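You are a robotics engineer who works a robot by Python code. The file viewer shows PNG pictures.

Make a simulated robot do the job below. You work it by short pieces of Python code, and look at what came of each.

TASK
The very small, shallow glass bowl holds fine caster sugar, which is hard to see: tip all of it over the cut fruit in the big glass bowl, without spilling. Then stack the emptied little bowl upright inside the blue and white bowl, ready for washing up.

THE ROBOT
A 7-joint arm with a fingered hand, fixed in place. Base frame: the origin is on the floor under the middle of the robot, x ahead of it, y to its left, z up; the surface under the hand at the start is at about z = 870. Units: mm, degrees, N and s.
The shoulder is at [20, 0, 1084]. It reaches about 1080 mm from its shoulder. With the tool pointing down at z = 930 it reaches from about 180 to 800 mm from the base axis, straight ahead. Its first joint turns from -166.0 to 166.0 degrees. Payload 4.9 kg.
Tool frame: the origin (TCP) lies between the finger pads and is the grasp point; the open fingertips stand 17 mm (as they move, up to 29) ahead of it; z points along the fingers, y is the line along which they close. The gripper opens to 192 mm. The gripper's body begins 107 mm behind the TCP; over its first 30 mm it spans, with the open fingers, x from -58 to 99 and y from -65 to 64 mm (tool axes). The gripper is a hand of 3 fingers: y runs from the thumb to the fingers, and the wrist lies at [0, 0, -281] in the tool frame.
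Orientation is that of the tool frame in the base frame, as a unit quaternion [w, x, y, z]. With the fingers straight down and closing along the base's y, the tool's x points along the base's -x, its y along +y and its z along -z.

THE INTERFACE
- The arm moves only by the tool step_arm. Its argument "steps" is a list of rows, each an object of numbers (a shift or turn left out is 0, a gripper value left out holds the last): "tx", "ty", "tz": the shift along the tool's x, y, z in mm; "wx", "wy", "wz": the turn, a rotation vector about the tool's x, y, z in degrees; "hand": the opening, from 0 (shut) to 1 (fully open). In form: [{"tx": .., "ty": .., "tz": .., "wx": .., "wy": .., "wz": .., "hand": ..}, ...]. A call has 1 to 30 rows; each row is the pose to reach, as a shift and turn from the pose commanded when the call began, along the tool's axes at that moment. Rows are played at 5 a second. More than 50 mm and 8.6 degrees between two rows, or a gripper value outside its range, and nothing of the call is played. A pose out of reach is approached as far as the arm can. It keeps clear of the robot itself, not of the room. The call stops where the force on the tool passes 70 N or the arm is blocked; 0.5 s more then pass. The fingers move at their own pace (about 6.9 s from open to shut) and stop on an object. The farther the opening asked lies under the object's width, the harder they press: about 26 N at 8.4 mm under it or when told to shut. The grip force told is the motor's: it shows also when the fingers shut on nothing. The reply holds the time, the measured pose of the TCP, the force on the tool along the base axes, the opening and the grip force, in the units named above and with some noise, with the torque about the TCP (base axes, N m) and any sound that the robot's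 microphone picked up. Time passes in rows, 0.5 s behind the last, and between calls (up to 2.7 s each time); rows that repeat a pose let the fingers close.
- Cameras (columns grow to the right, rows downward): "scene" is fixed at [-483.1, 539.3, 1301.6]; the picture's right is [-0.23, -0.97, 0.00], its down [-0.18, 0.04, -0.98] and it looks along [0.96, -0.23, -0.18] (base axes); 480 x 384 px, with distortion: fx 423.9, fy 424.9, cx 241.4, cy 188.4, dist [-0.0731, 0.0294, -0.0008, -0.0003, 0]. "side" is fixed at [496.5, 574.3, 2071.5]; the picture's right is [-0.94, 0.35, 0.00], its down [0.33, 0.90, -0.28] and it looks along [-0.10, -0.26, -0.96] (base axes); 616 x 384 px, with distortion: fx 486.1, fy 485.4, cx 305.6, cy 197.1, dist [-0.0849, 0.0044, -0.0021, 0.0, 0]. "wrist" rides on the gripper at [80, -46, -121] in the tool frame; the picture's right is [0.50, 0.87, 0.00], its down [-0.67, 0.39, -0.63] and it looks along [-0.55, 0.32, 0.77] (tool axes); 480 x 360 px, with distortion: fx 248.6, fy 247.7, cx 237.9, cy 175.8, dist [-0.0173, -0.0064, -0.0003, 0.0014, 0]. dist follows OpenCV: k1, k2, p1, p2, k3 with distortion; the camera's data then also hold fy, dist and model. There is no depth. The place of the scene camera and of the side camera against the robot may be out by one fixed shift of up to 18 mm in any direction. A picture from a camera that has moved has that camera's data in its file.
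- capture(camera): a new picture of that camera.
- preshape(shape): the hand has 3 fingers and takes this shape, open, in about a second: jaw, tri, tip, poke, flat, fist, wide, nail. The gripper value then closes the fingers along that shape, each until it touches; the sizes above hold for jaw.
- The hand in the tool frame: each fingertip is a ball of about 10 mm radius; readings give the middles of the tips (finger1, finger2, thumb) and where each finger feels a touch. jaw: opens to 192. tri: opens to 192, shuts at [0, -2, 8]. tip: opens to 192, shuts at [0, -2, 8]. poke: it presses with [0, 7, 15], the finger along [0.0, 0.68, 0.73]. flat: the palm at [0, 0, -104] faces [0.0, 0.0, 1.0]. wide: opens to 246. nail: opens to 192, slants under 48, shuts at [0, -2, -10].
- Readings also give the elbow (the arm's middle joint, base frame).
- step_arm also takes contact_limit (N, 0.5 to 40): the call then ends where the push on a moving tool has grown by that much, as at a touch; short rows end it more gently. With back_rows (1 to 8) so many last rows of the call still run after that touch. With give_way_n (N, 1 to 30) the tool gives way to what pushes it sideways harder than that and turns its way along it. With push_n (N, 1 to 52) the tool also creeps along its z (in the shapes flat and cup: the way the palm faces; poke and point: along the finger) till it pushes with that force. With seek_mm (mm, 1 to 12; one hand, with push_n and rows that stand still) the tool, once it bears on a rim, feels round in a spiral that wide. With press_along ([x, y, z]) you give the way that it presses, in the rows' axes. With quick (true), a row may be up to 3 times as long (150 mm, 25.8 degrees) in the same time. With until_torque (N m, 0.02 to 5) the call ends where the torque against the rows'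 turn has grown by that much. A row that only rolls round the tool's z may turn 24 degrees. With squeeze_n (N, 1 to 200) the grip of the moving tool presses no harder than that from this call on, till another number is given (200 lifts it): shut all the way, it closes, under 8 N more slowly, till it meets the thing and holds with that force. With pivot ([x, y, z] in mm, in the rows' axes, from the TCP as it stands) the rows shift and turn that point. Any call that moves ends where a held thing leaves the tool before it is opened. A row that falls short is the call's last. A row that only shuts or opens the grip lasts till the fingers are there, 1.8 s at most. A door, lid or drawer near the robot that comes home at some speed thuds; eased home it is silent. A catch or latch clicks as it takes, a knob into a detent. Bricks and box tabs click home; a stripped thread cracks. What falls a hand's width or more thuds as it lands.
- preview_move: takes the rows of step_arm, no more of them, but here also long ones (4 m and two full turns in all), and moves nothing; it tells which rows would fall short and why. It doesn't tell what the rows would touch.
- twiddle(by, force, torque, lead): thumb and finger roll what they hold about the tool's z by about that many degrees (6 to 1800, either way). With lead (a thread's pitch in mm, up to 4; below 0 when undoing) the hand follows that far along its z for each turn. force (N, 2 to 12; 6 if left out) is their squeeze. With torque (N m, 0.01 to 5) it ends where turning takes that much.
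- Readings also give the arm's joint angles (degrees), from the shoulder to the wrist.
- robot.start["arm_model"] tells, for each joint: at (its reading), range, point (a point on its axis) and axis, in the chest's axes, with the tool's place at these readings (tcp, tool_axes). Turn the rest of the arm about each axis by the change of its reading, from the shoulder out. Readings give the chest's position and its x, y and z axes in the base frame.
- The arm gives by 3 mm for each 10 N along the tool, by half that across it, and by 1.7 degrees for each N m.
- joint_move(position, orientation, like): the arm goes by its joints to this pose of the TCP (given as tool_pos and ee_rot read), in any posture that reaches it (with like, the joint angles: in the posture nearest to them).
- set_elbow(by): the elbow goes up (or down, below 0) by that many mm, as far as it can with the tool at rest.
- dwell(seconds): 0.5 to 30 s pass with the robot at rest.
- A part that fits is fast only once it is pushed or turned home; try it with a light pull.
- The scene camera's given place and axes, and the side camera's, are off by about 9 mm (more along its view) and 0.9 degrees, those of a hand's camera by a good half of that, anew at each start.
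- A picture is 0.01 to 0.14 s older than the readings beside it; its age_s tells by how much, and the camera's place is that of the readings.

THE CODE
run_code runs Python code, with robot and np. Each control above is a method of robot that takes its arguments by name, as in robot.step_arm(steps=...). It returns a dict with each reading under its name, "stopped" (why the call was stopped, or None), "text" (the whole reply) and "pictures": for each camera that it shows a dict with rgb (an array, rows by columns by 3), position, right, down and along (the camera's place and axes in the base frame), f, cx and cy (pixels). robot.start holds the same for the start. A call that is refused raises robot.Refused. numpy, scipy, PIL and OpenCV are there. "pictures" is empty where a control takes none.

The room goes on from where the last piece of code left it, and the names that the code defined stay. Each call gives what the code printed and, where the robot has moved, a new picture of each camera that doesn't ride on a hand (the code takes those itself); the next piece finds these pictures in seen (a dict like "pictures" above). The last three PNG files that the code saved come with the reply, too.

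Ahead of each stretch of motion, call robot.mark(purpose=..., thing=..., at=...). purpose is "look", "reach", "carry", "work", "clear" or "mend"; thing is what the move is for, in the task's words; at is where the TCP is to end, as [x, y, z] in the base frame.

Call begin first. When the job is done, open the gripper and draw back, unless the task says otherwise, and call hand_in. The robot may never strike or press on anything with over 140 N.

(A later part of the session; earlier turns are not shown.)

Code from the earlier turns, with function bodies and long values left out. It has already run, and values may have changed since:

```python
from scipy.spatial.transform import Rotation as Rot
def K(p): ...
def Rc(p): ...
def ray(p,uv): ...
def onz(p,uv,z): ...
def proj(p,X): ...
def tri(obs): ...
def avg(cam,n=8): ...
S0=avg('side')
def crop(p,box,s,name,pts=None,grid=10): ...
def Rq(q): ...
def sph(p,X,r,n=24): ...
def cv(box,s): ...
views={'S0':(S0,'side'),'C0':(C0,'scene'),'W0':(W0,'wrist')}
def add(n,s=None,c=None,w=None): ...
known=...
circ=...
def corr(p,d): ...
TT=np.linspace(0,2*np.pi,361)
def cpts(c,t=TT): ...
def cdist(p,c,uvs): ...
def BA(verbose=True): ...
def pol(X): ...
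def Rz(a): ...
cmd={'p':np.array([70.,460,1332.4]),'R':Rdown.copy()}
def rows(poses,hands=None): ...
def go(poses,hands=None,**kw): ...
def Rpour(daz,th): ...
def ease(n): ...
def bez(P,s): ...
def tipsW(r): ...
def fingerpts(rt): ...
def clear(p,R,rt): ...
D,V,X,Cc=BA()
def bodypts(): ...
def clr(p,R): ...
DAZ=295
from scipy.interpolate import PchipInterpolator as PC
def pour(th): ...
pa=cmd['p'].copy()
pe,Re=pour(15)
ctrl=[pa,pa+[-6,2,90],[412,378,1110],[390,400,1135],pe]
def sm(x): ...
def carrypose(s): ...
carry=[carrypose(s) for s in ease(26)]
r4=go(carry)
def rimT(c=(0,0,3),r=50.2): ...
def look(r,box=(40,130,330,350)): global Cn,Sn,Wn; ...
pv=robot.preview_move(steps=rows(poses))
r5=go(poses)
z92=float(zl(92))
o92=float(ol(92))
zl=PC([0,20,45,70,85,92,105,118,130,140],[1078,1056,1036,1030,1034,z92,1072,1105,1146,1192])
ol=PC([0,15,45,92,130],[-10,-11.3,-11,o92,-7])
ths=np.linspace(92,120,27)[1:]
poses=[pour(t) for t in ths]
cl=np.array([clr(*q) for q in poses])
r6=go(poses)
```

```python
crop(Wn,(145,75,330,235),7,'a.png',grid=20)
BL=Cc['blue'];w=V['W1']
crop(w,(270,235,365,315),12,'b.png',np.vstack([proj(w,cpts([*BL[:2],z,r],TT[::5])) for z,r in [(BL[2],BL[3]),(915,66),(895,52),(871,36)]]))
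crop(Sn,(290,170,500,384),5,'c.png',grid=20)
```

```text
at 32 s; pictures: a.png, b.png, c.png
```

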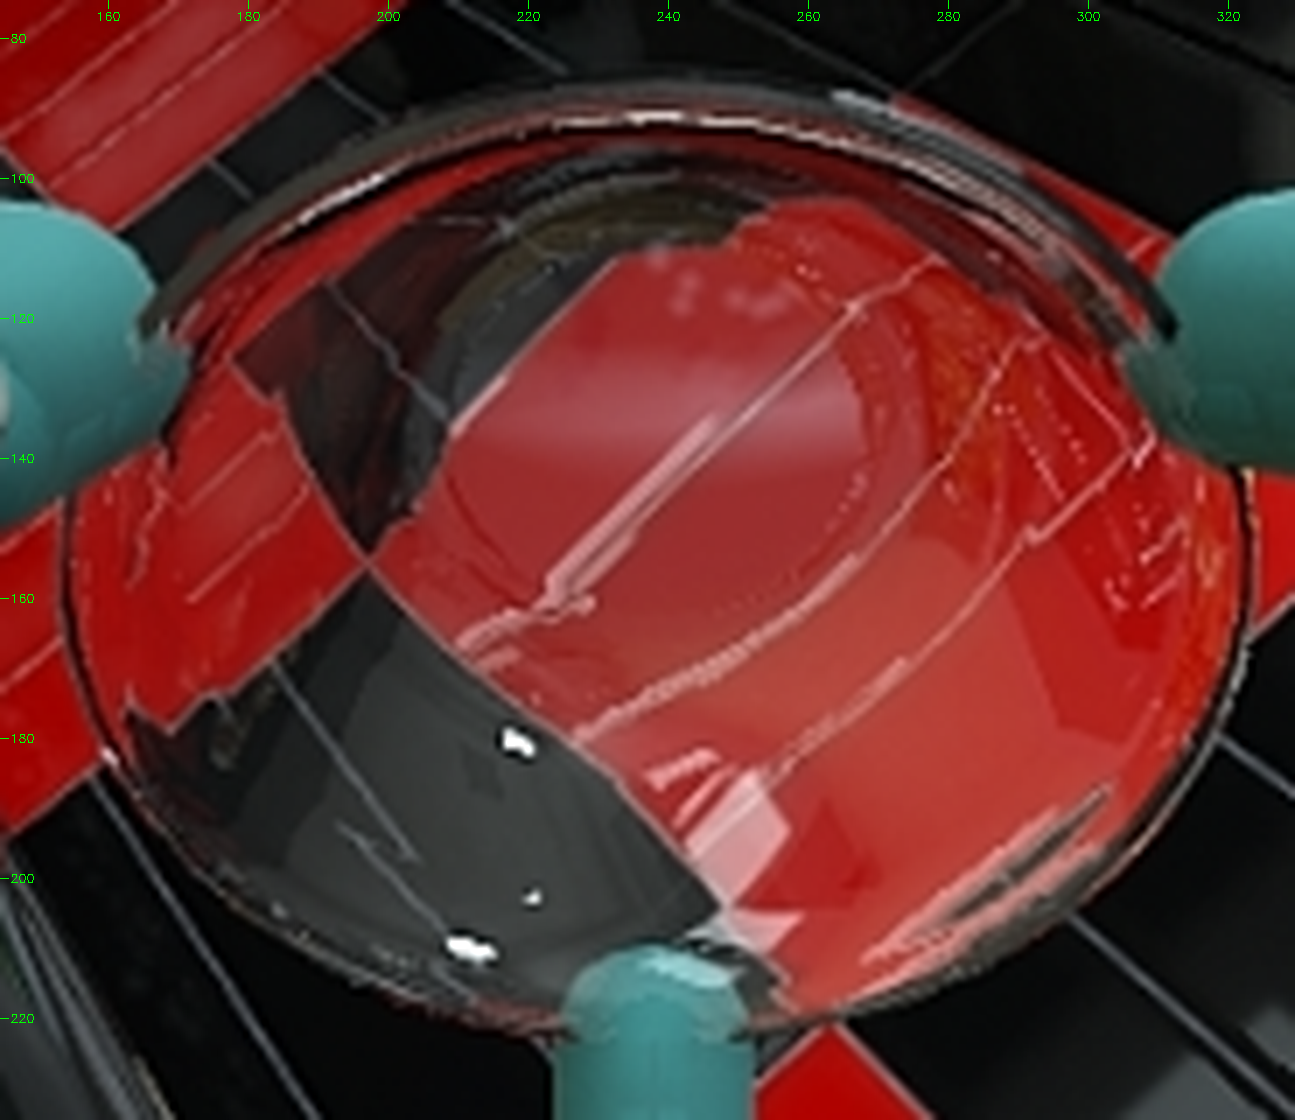

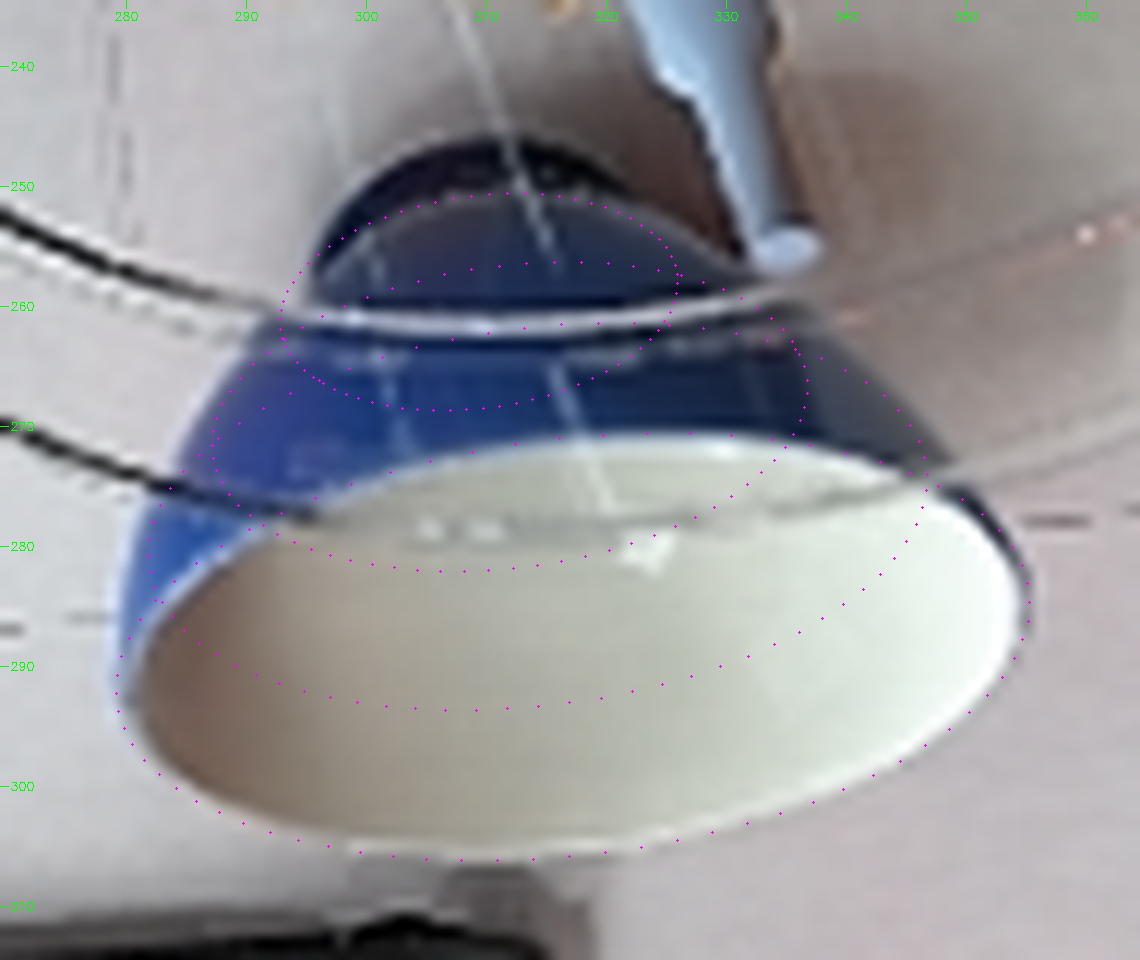

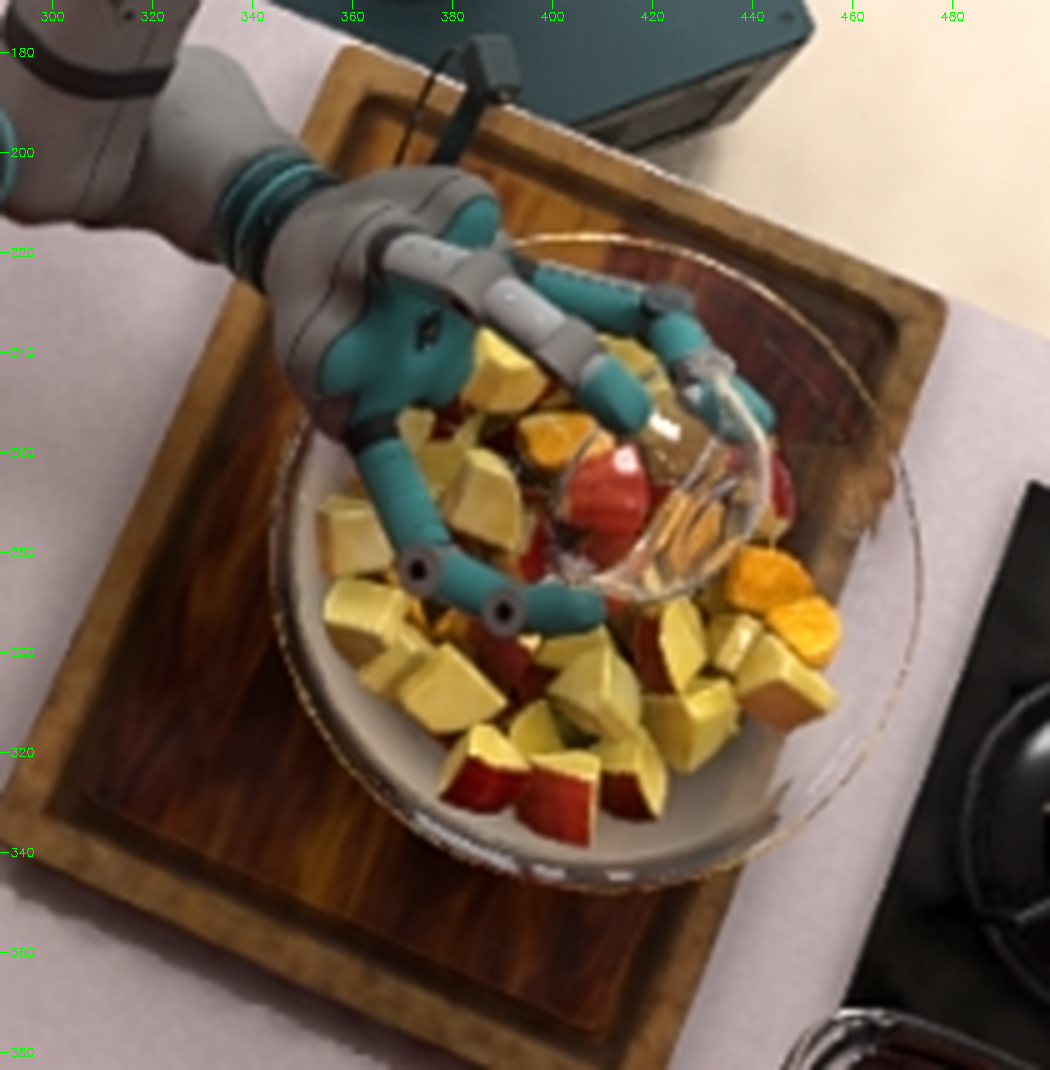

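```python
pa=cmd['p'].copy();pb=np.array([BL[0],BL[1],1025.])
ctrl2=[pa,[290,505,1180],[560,290,1150],[750,138,1140],pb]
N=28;tt=np.arange(1,N+1)/N
poses=[(bez(ctrl2,sm(t)),Rpour(DAZ,120*(1-sm(t/.85)))) for t in tt]
cl=np.array([clr(*q) for q in poses]);print(cl.min(0))
print(max(np.linalg.norm(a[0]-b[0]) for a,b in zip(poses,poses[1:])),max(np.degrees(Rot.from_matrix(a[1]@b[1].T).magnitude()) for a,b in zip(poses,poses[1:])))
pv=robot.preview_move(steps=rows(poses));print(pv['text'])
assert 'every row' in pv['text'] and cl.min()>15
robot.mark(purpose='carry',thing='emptied little bowl into the blue and white bowl',at=[757,133,938])
r7=go(poses)
W7=avg('wrist');C7=avg('scene');S7=avg('side')
w=corr(W7,D['wrist']);c=corr(C7,D['scene']);s=corr(S7,D['side'])
crop(w,(110,20,370,250),5,'a.png',proj(w,cpts(BL,TT[::5])),grid=20)
crop(c,(235,150,335,260),9,'b.png',np.vstack([sph(c,t,10) for t in tipsW(r7)]))
crop(s,(270,170,500,384),5,'c.png',grid=20)
```

```text
[ 25.64  28.17  48.74 102.44]
49.4423820413045 7.550029403753589
every row is in reach
fingertips at the last pose, as now bent (base frame): [[734.0, 183.0, 1018.0], [813.0, 128.0, 1019.0], [726.0, 87.0, 1019.0]]
t: 41.0
tool_pos: [756.9, 133.8, 1025.9]
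ee_rot: [0.0, 0.301, 0.954, 0.001]
ft_force: [-0.7, 1.1, -0.8]
moment: [0.01, -0.01, 0.04]
grip_width: 92.3
grasp_force: 12.1
shape: tri
fingertips: [[47.6, 27.6, 7.7], [-48.3, 28.0, 7.0], [0.5, -54.6, 7.1]]
touch: [[41.9, 25.6, 4.6], [-42.6, 24.2, 4.7], [-1.0, -49.7, 2.7]]
joint angles: [-15.4, 56.0, 7.3, 21.7, 0.1, 95.1, -39.5]
elbow: [337.2, 86.8, 1232.4]
joints allow a turn about the tool's z of: [210.0, -130.0]
chest position: [0.7, 0.6, 1084.1]
chest axes: [[1.0, 0.0004, -0.0001], [-0.0004, 1.0, -0.0001], [0.0001, 0.0001, 1.0]]
err [-0.21  0.89  0.9 ] [ 0.11 -0.03 -0.02]
at 42 s; pictures: scene, side, a.png, b.png, c.png
```

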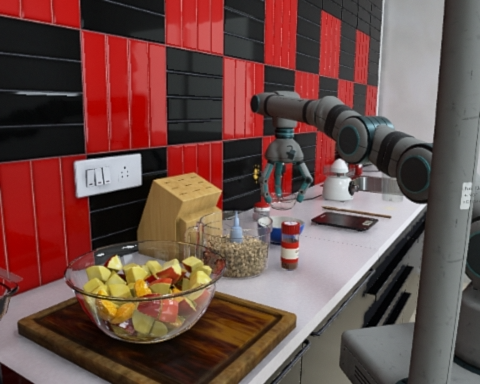

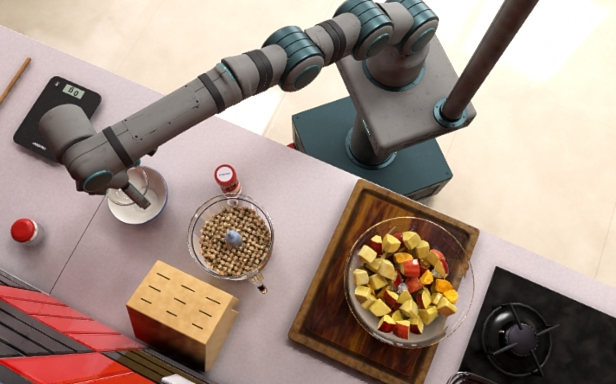

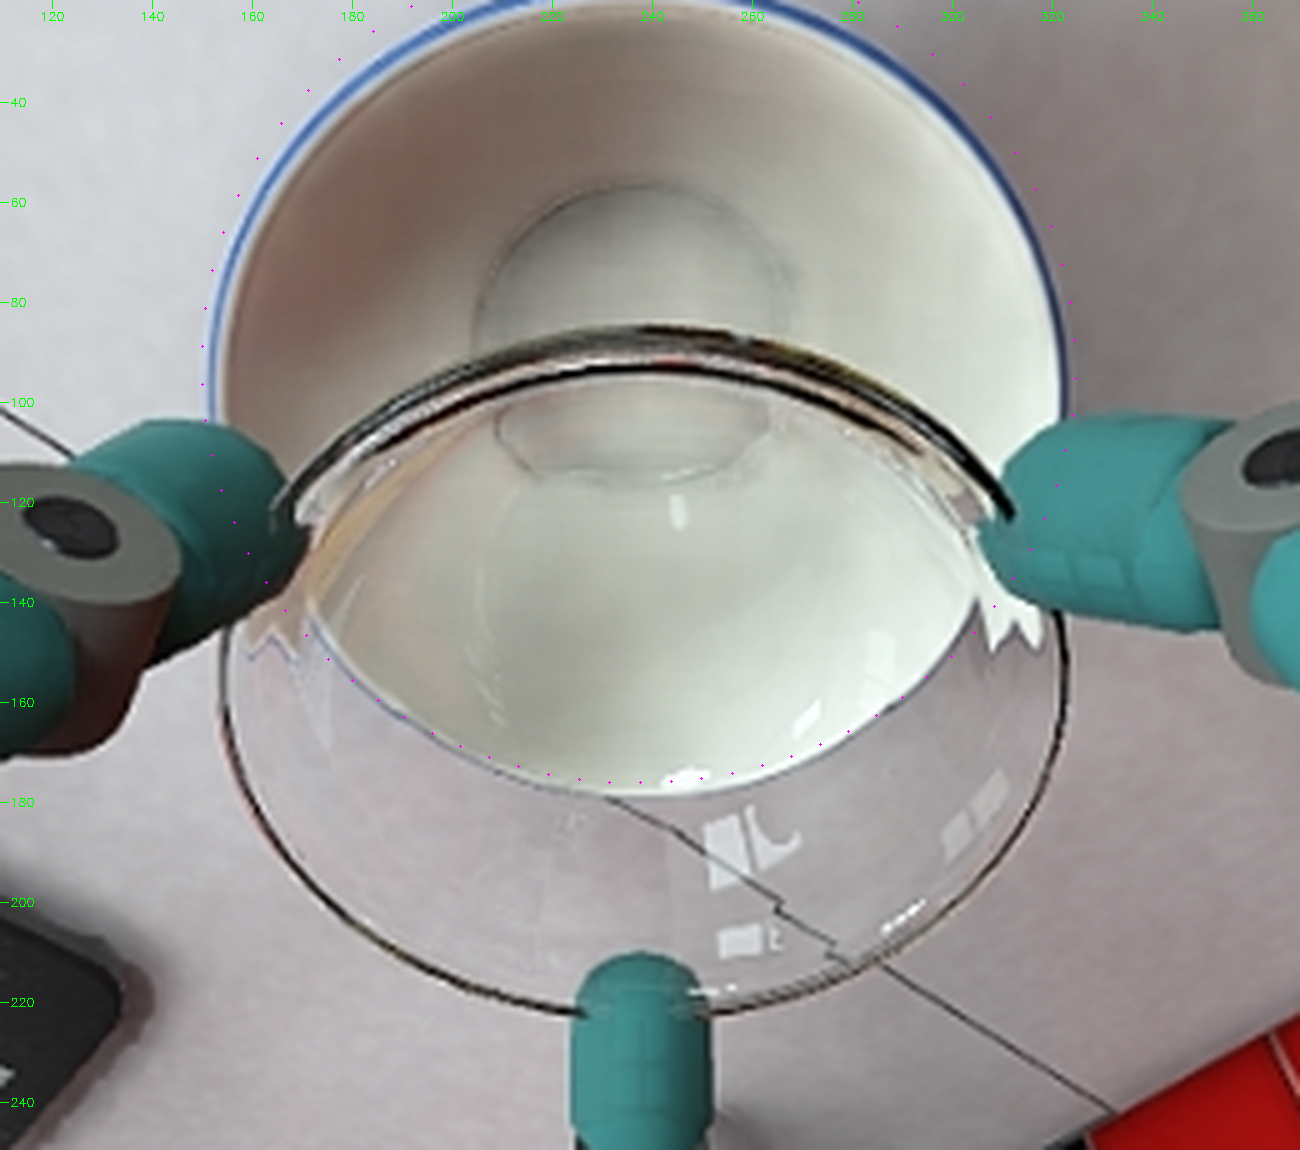

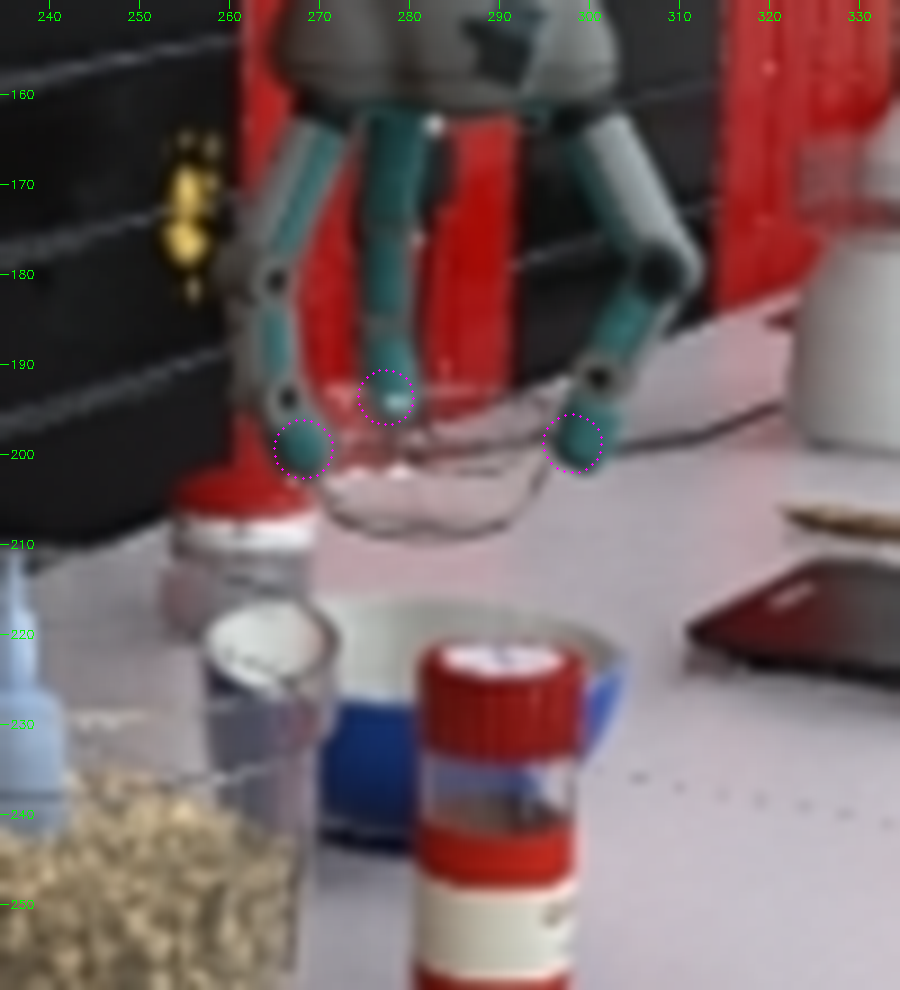

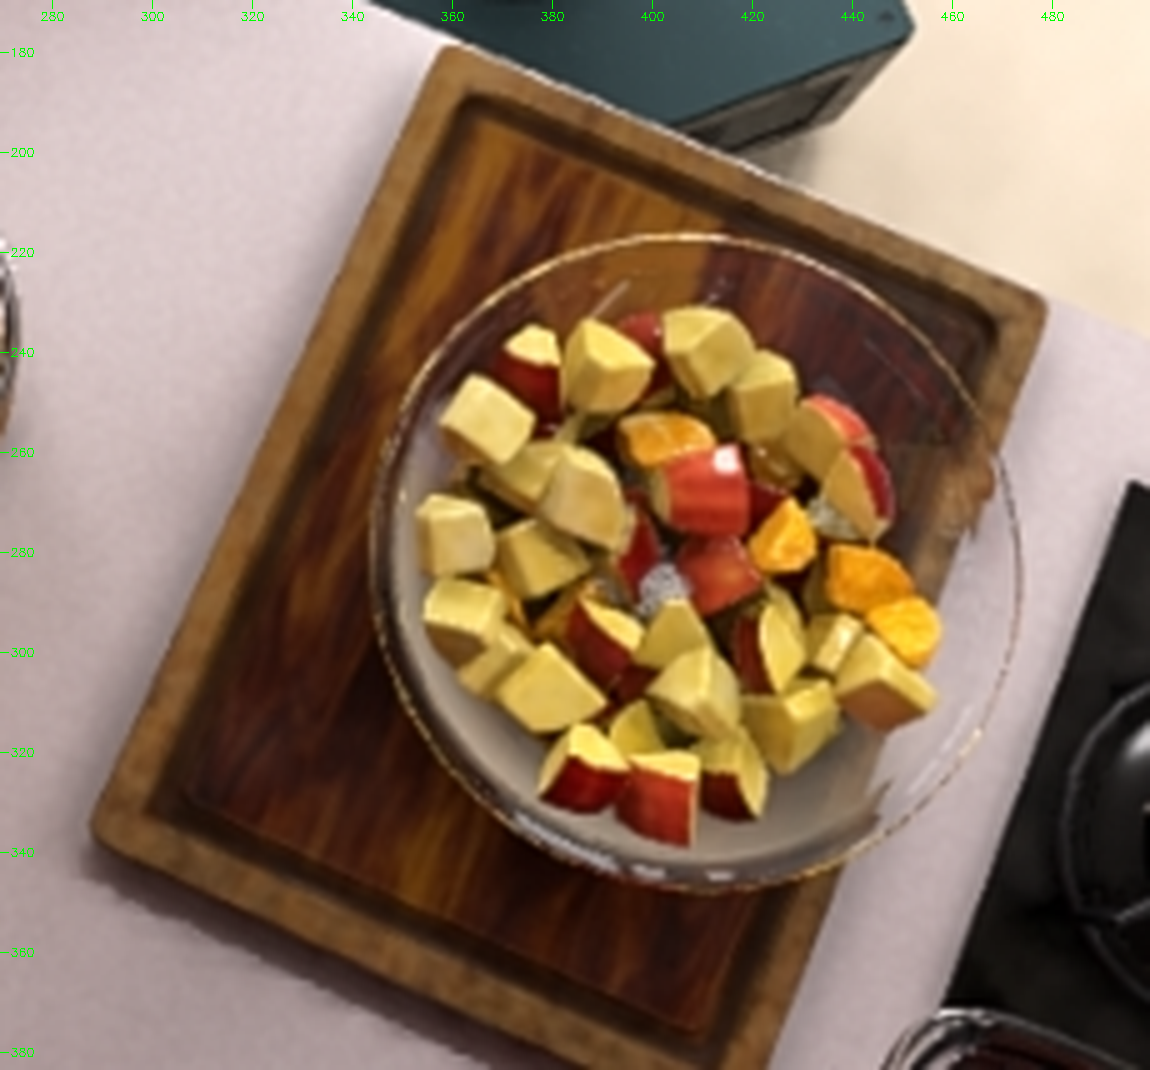

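```python
views['W7']=(W7,'wrist');views['C7']=(C7,'scene')
g7=cv((110,20),5);k7=cv((235,150),9);t7=tipsW(r7)
circ['blue'][1]['W7']=[g7(*a) for a in [(207,390),(213,300),(245,200),(300,120),(380,53),(460,12),(820,8),(900,55),(975,125),(1030,210),(1062,300),(1069,390)]]
for i,(n,uv) in enumerate([('f1d',(303,451)),('f2d',(390,399)),('thd',(579,444))]): known[n]=(t7[i],{'C7':k7(*uv)})
fb=cv((100,155),12)
circ['floor']=([762,133,880,32],{'W7':[g7(*a) for a in [(476,330),(490,270),(530,222),(580,194),(635,184),(700,196),(750,228),(788,280)]],
   'S0':[fb(*a) for a in [(385,550),(410,470),(480,412),(560,392),(640,420),(690,490),(695,570),(400,630)]]})
for n in Cc: circ[n]=(list(Cc[n]),circ[n][1])
D,V,X,Cc=BA()
BL=Cc['blue'];w=V['W7']
inner=np.array([onz(w,g7(*a),BL[2]) for a in [(224,390),(230,300),(262,205),(318,130),(395,68),(480,25),(800,20),(890,68),(965,135),(1018,215),(1050,300),(1058,390)]])
print(np.linalg.norm(inner[:,:2]-BL[:2],axis=1))
far=np.array([onz(w,g7(*a),BL[2]) for a in [(480,767),(640,796),(800,764)]]);print('far',np.linalg.norm(far[:,:2]-BL[:2],axis=1))
crop(w,(110,0,370,230),5,'a.png',proj(w,cpts(BL,TT[::5])),grid=20)
w=V['W1']
crop(w,(270,235,365,315),12,'b.png',np.vstack([proj(w,cpts([*BL[:2],z,r],TT[::5])) for z,r in [(BL[2],BL[3]),(915,66),(895,54),(870,34)]]))
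```

```text
rms 0.8828306360633695 4.909221123603174
{'side': array([11.03,  7.67,  9.99,  0.38,  0.14, -0.14]), 'scene': array([-10.73,  12.07,  -8.4 ,  -0.  ,   0.27,   0.88]), 'wrist': array([ 1.16, -2.76,  3.6 ,  0.05,  0.23, -0.05])}
A [ 729.48  331.68 1050.1 ]
B [ 602.72  457.68 1050.59]
C [ 678.19  531.96 1096.09]
D [ 803.09  406.41 1097.43]
spindle [ 571.37  322.21 1027.4 ]
hob [ -7.16 595.8  870.57]
spice [541.55 179.09 995.65]
earth [ 710.46  608.94 1128.07]
sw1 [ 750.05  564.34 1163.8 ]
sw2 [ 755.95  563.8  1070.77]
g1 [233.8  301.43 896.28]
g2 [ 31.43 500.34 898.79]
little [418.1  377.61 910.54  50.28] [0.37 0.38 0.71 0.19]
big [ 242.82  554.17 1015.72  140.22] [0.65 0.55 0.85 0.39]
chop [ 572.1   319.9  1000.36   96.77] [0.85 0.58 0.9  0.38]
blue [759.85 132.72 937.86  74.71] [0.55 0.39 0.95 0.35]
floor [758.92 132.73 886.86  33.76] [1.32 0.52 3.74 0.57]
[71.59 72.24 72.74 72.31 71.75 71.55 72.42 72.58 72.8  72.86 73.12 72.89]
far [75.79 76.12 75.51]
at 42 s; pictures: a.png, b.png
```

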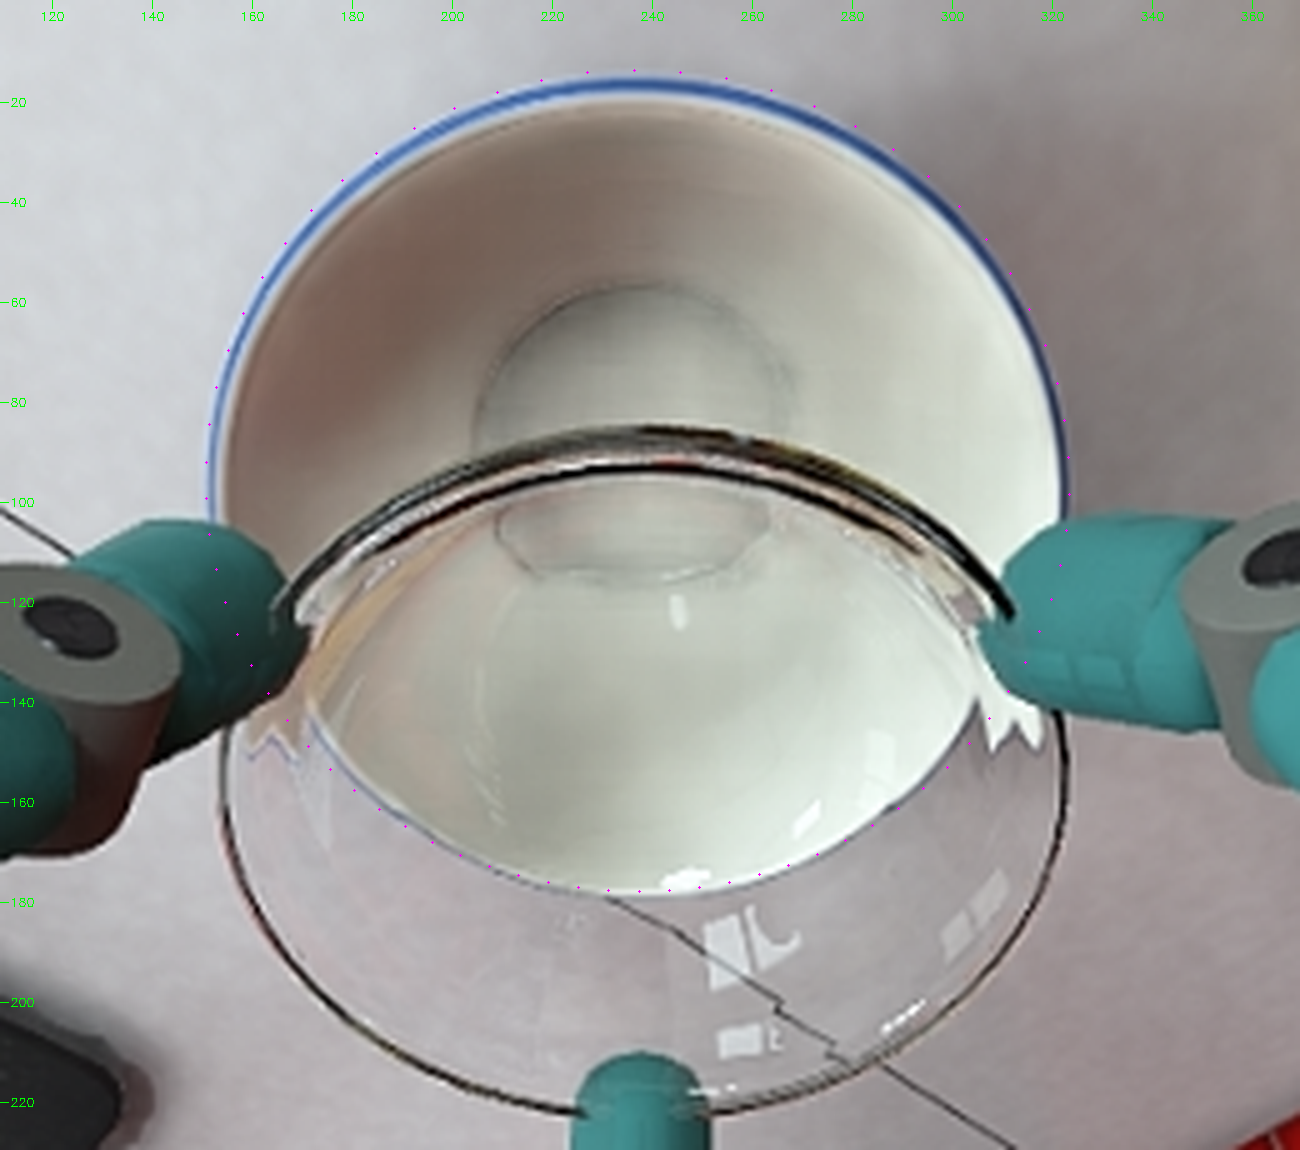

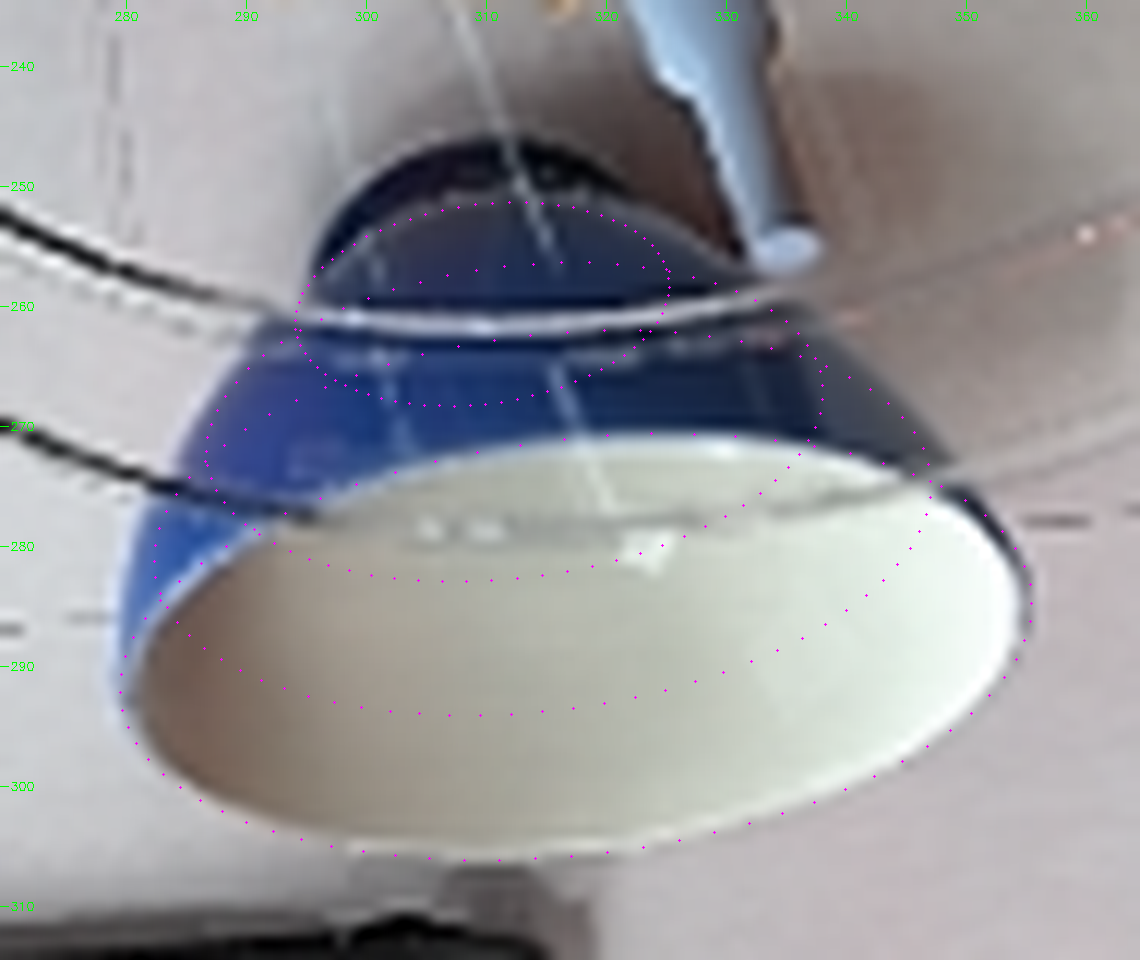

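```python
robot.mark(purpose='carry',thing='emptied little bowl into the blue and white bowl',at=[760,133,943])
pa=cmd['p'].copy();pb=np.array([760.6,132.3,942.]);Rb=cmd['R']
poses=[(pa+(pb-pa)*np.array([min(1,1.5*s),min(1,1.5*s),s]),Rb) for s in 1-(1-ease(12))**1.3]
r8=go(poses)
W8=avg('wrist');C8=avg('scene')
w=corr(W8,D['wrist']);c=corr(C8,D['scene'])
crop(w,(80,20,400,280),4,'a.png',proj(w,cpts(BL,TT[::5])),grid=20)
crop(c,(235,170,335,260),9,'b.png')
```

```text
t: 44.6
tool_pos: [761.2, 133.1, 944.4]
ee_rot: [0.0, 0.301, 0.954, 0.001]
ft_force: [-0.6, 0.2, -0.8]
moment: [0.03, 0.02, -0.03]
grip_width: 92.3
grasp_force: 12.1
shape: tri
fingertips: [[47.6, 27.6, 7.7], [-48.3, 28.0, 7.0], [0.7, -55.0, 7.4]]
touch: [[41.3, 26.0, 5.3], [-42.9, 24.4, 4.8], [-1.8, -49.6, 3.1]]
joint angles: [-15.3, 52.8, 14.8, 27.6, 0.1, 84.8, -39.7]
elbow: [338.3, 89.1, 1224.6]
joints allow a turn about the tool's z of: [210.0, -130.0]
chest position: [0.7, 0.6, 1084.1]
chest axes: [[1.0, 0.0004, -0.0001], [-0.0004, 1.0, -0.0001], [0.0001, 0.0001, 1.0]]
err [0.6 0.8 2.4] [ 0.11 -0.03 -0.02]
at 45 s; pictures: scene, side, a.png, b.png
```

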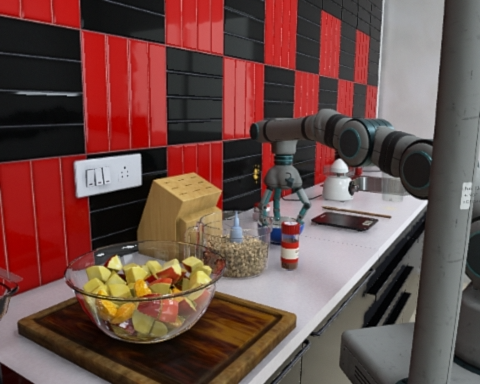

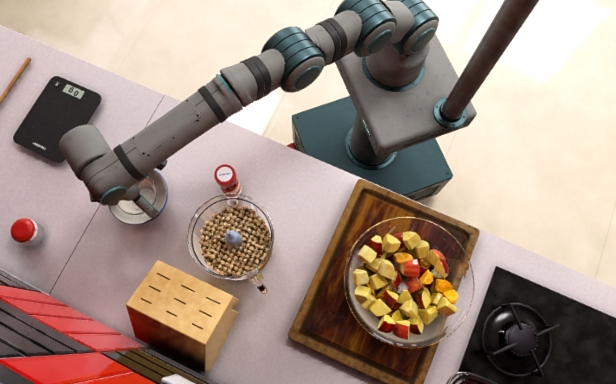

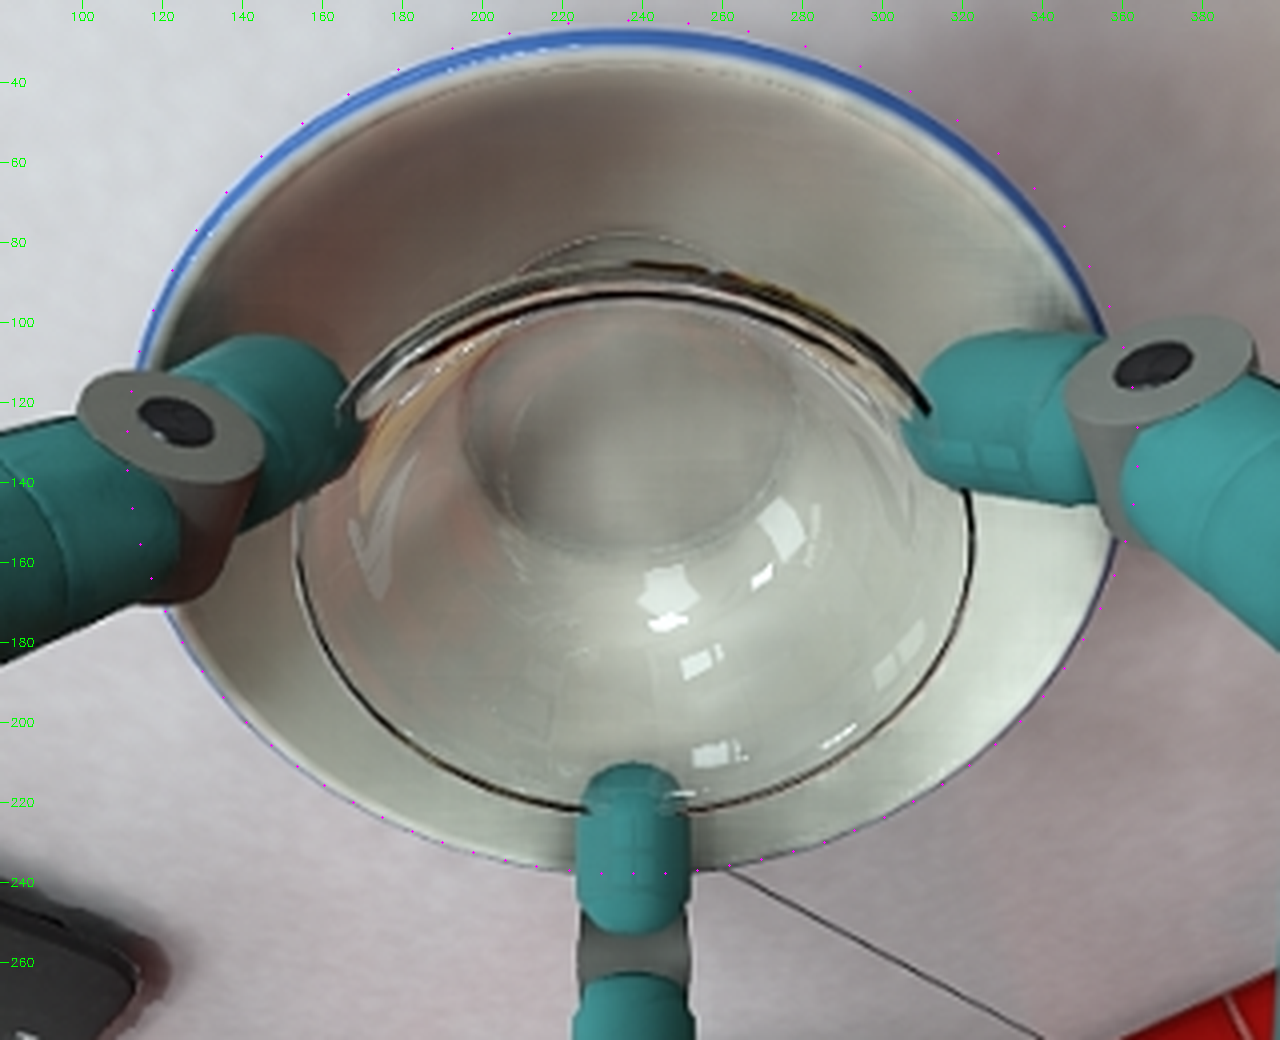

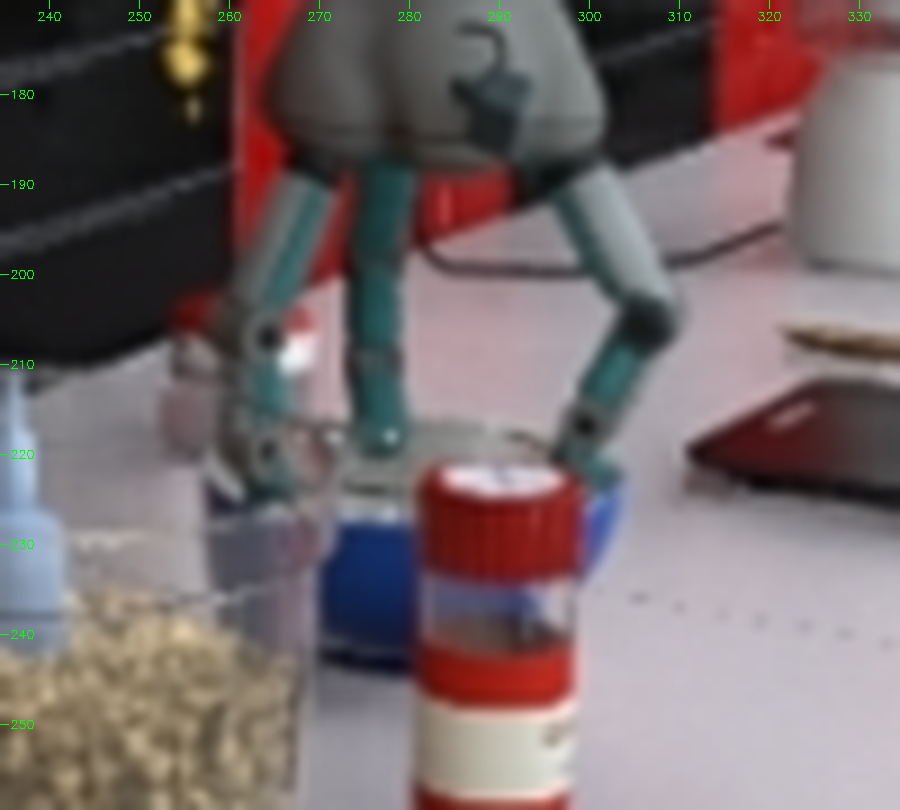

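```python
g8=cv((80,20),4)
views['W8']=(W8,'wrist')
circ['blue'][1]['W8']=[g8(*a) for a in [(137,360),(170,280),(240,185),(340,107),(480,46),(630,27),(780,45),(920,105),(1030,198),(1106,330),(1115,555),(1060,670),(950,780),(800,853),(700,870),(560,868),(400,824),(270,746),(170,615)]]
circ['floor'][1]['W8']=[g8(*a) for a in [(522,266),(570,240),(630,231),(685,241),(722,262)]]
for n in Cc: circ[n]=(list(Cc[n]),circ[n][1])
D,V,X,Cc=BA(False);print(Cc['blue'],Cc['floor'],Cc['little'],D['wrist'])
BL=Cc['blue'];w=V['W8']
inner=np.array([onz(w,g8(*a),BL[2]) for a in [(162,360),(262,200),(630,57),(1010,205),(1090,328)]]);print(np.linalg.norm(inner[:,:2]-BL[:2],axis=1))
```

```text
[760.52 132.57 937.27  74.8 ] [760.69 132.1  879.44  34.39] [418.13 377.69 910.52  50.29] [ 1.3  -2.79  3.56  0.05  0.24  0.  ]
[72.12 71.88 71.8  72.4  72.39]
at 45 s; pictures: none, as the robot has not moved
```

```python
robot.mark(purpose='clear',thing='emptied little bowl in the blue and white bowl',at=[760,133,942])
pb=cmd['p']+[-.3,-.2,-2.2]
r9=go([(pb,Rb),(pb,Rb),(pb,Rb)],[0.0,0.495,0.535])
W9=avg('wrist');C9=avg('scene')
w=corr(W9,D['wrist']);c=corr(C9,D['scene'])
crop(w,(80,20,400,280),4,'a.png',np.vstack([proj(w,cpts(BL,TT[::5])),proj(w,cpts([BL[0],BL[1],920,50.3],TT[::5]))]),grid=20)
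```

```text
t: 47.4
tool_pos: [761.2, 132.6, 945.2]
ee_rot: [0.001, 0.3, 0.954, 0.003]
ft_force: [-0.3, -0.2, 5.2]
mean force: [-0.96, -0.79, 2.96]
moment: [0.13, -0.12, 0.04]
grip_width: 100.1
grasp_force: 0.1
shape: tri
fingertips: [[50.9, 29.4, 6.5], [-51.6, 28.5, 7.5], [-0.8, -58.9, 7.2]]
touch: [[61.4, 36.4, 6.9], [-60.8, 35.2, 6.3], [3.8, -68.6, 7.8]]
joint angles: [-15.2, 52.3, 15.2, 28.0, 0.3, 84.2, -39.8]
elbow: [333.1, 84.7, 1225.8]
joints allow a turn about the tool's z of: [210.0, -130.0]
chest position: [0.6, 0.5, 1084.1]
chest axes: [[1.0, 0.0004, 0.0], [-0.0004, 1.0, 0.0], [0.0, 0.0, 1.0]]
err [0.9 0.5 5.4] [ 0.29 -0.21  0.09]
at 47 s; pictures: scene, side, a.png
```

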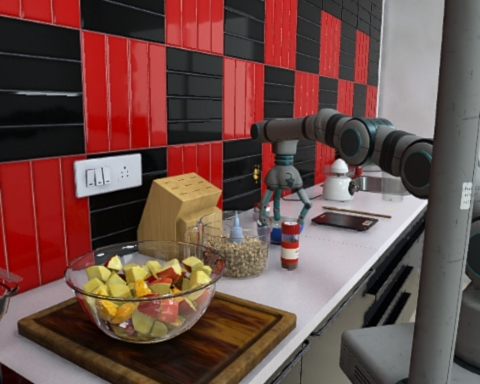

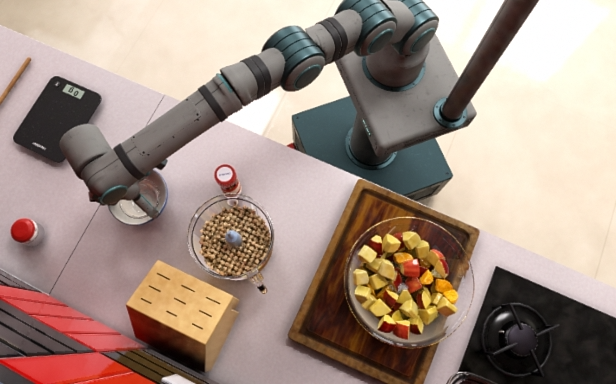

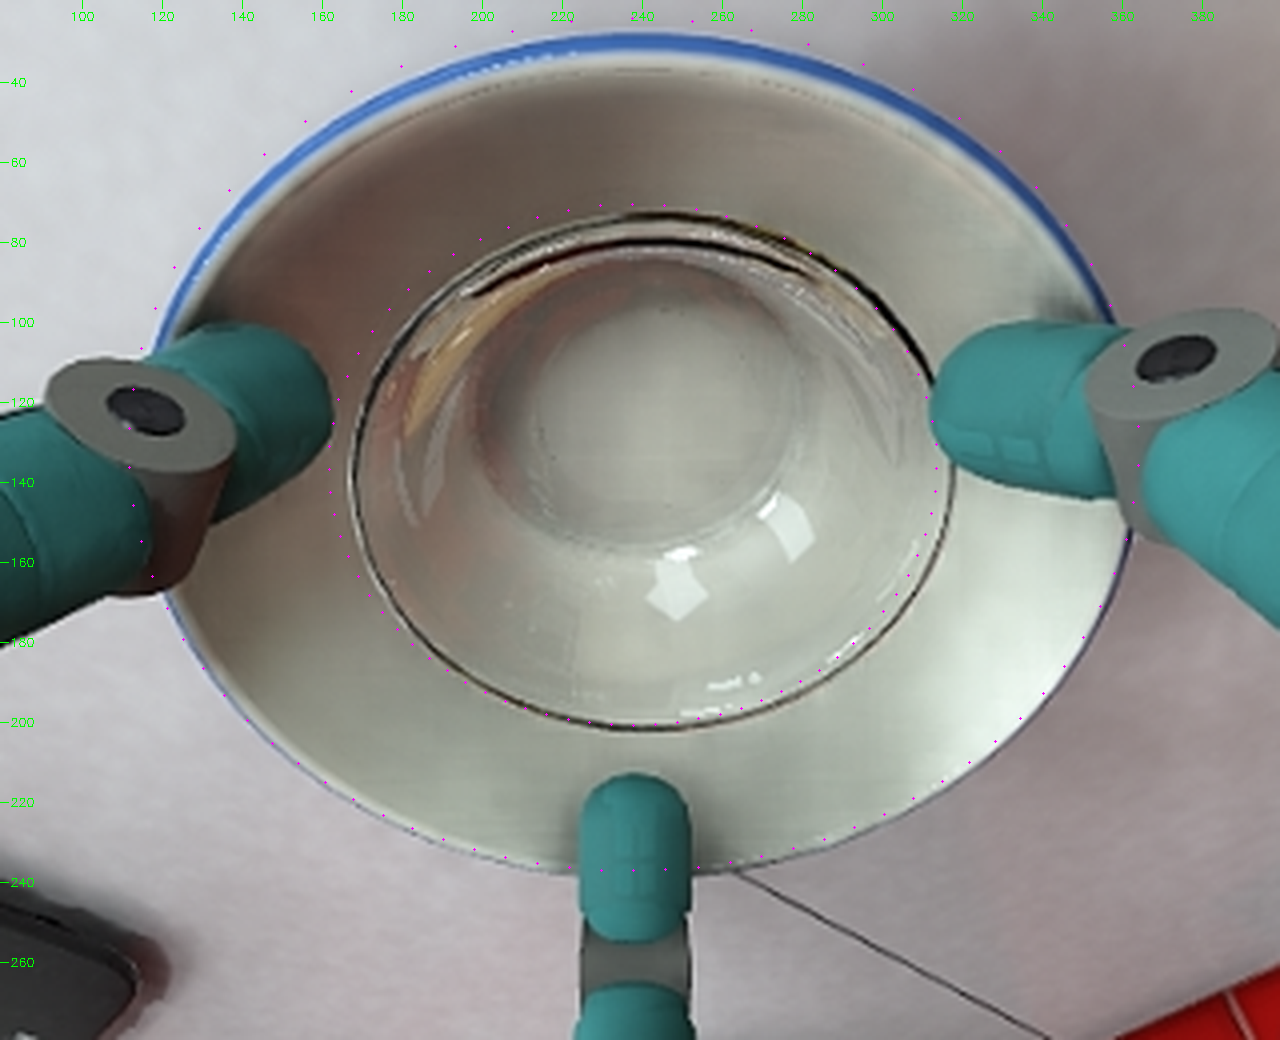

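```python
pa=cmd['p'].copy();pb=np.array([660,40,1160.])
robot.mark(purpose='clear',thing='stacked little bowl and blue and white bowl',at=[660,40,1160])
N=19
poses=[(bez([pa,pa+[0,0,110],[750,122,1140],pb],s),Rb) for s in ease(N)**1.15]
hands=[0.505 if p[2]<975 else 1.0 for p,_ in poses]
r10=go(poses,hands)
SA=corr(avg('side'),D['side']);WA=corr(avg('wrist'),D['wrist']);CA=corr(avg('scene'),D['scene'])
crop(SA,(90,140,510,384),3.5,'a.png',grid=20)
crop(WA,(0,0,480,360),3,'b.png',grid=20)
df=np.clip(np.abs(SA['rgb'].astype(int)-S0['rgb'].astype(int))*4,0,255).astype(np.uint8)
crop({'rgb':df},(0,0,616,384),2,'c.png',grid=0)
```

```text
t: 48.2
tool_pos: [760.2, 131.6, 951.8]
ee_rot: [0.0, 0.301, 0.954, 0.001]
ft_force: [0.5, 0.2, 0.5]
moment: [-0.03, 0.06, -0.03]
grip_width: 95.0
grasp_force: 0.2
shape: tri
fingertips: [[48.9, 28.2, 7.2], [-50.1, 29.1, 7.8], [0.3, -59.2, 8.5]]
joint angles: [-15.2, 52.6, 14.5, 27.5, 0.1, 85.4, -39.7]
elbow: [332.3, 86.0, 1227.4]
joints allow a turn about the tool's z of: [210.0, -130.0]
chest position: [0.7, 0.6, 1084.1]
chest axes: [[1.0, 0.0004, -0.0001], [-0.0004, 1.0, -0.0001], [0.0001, 0.0001, 1.0]]
stopped in row 3: the held thing left the tool; the commanded pose is now the measured one
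err [ 100.2   91.6 -208.2] [ 0.11 -0.03 -0.02]
at 48 s; pictures: scene, side, a.png, b.png, c.png
```

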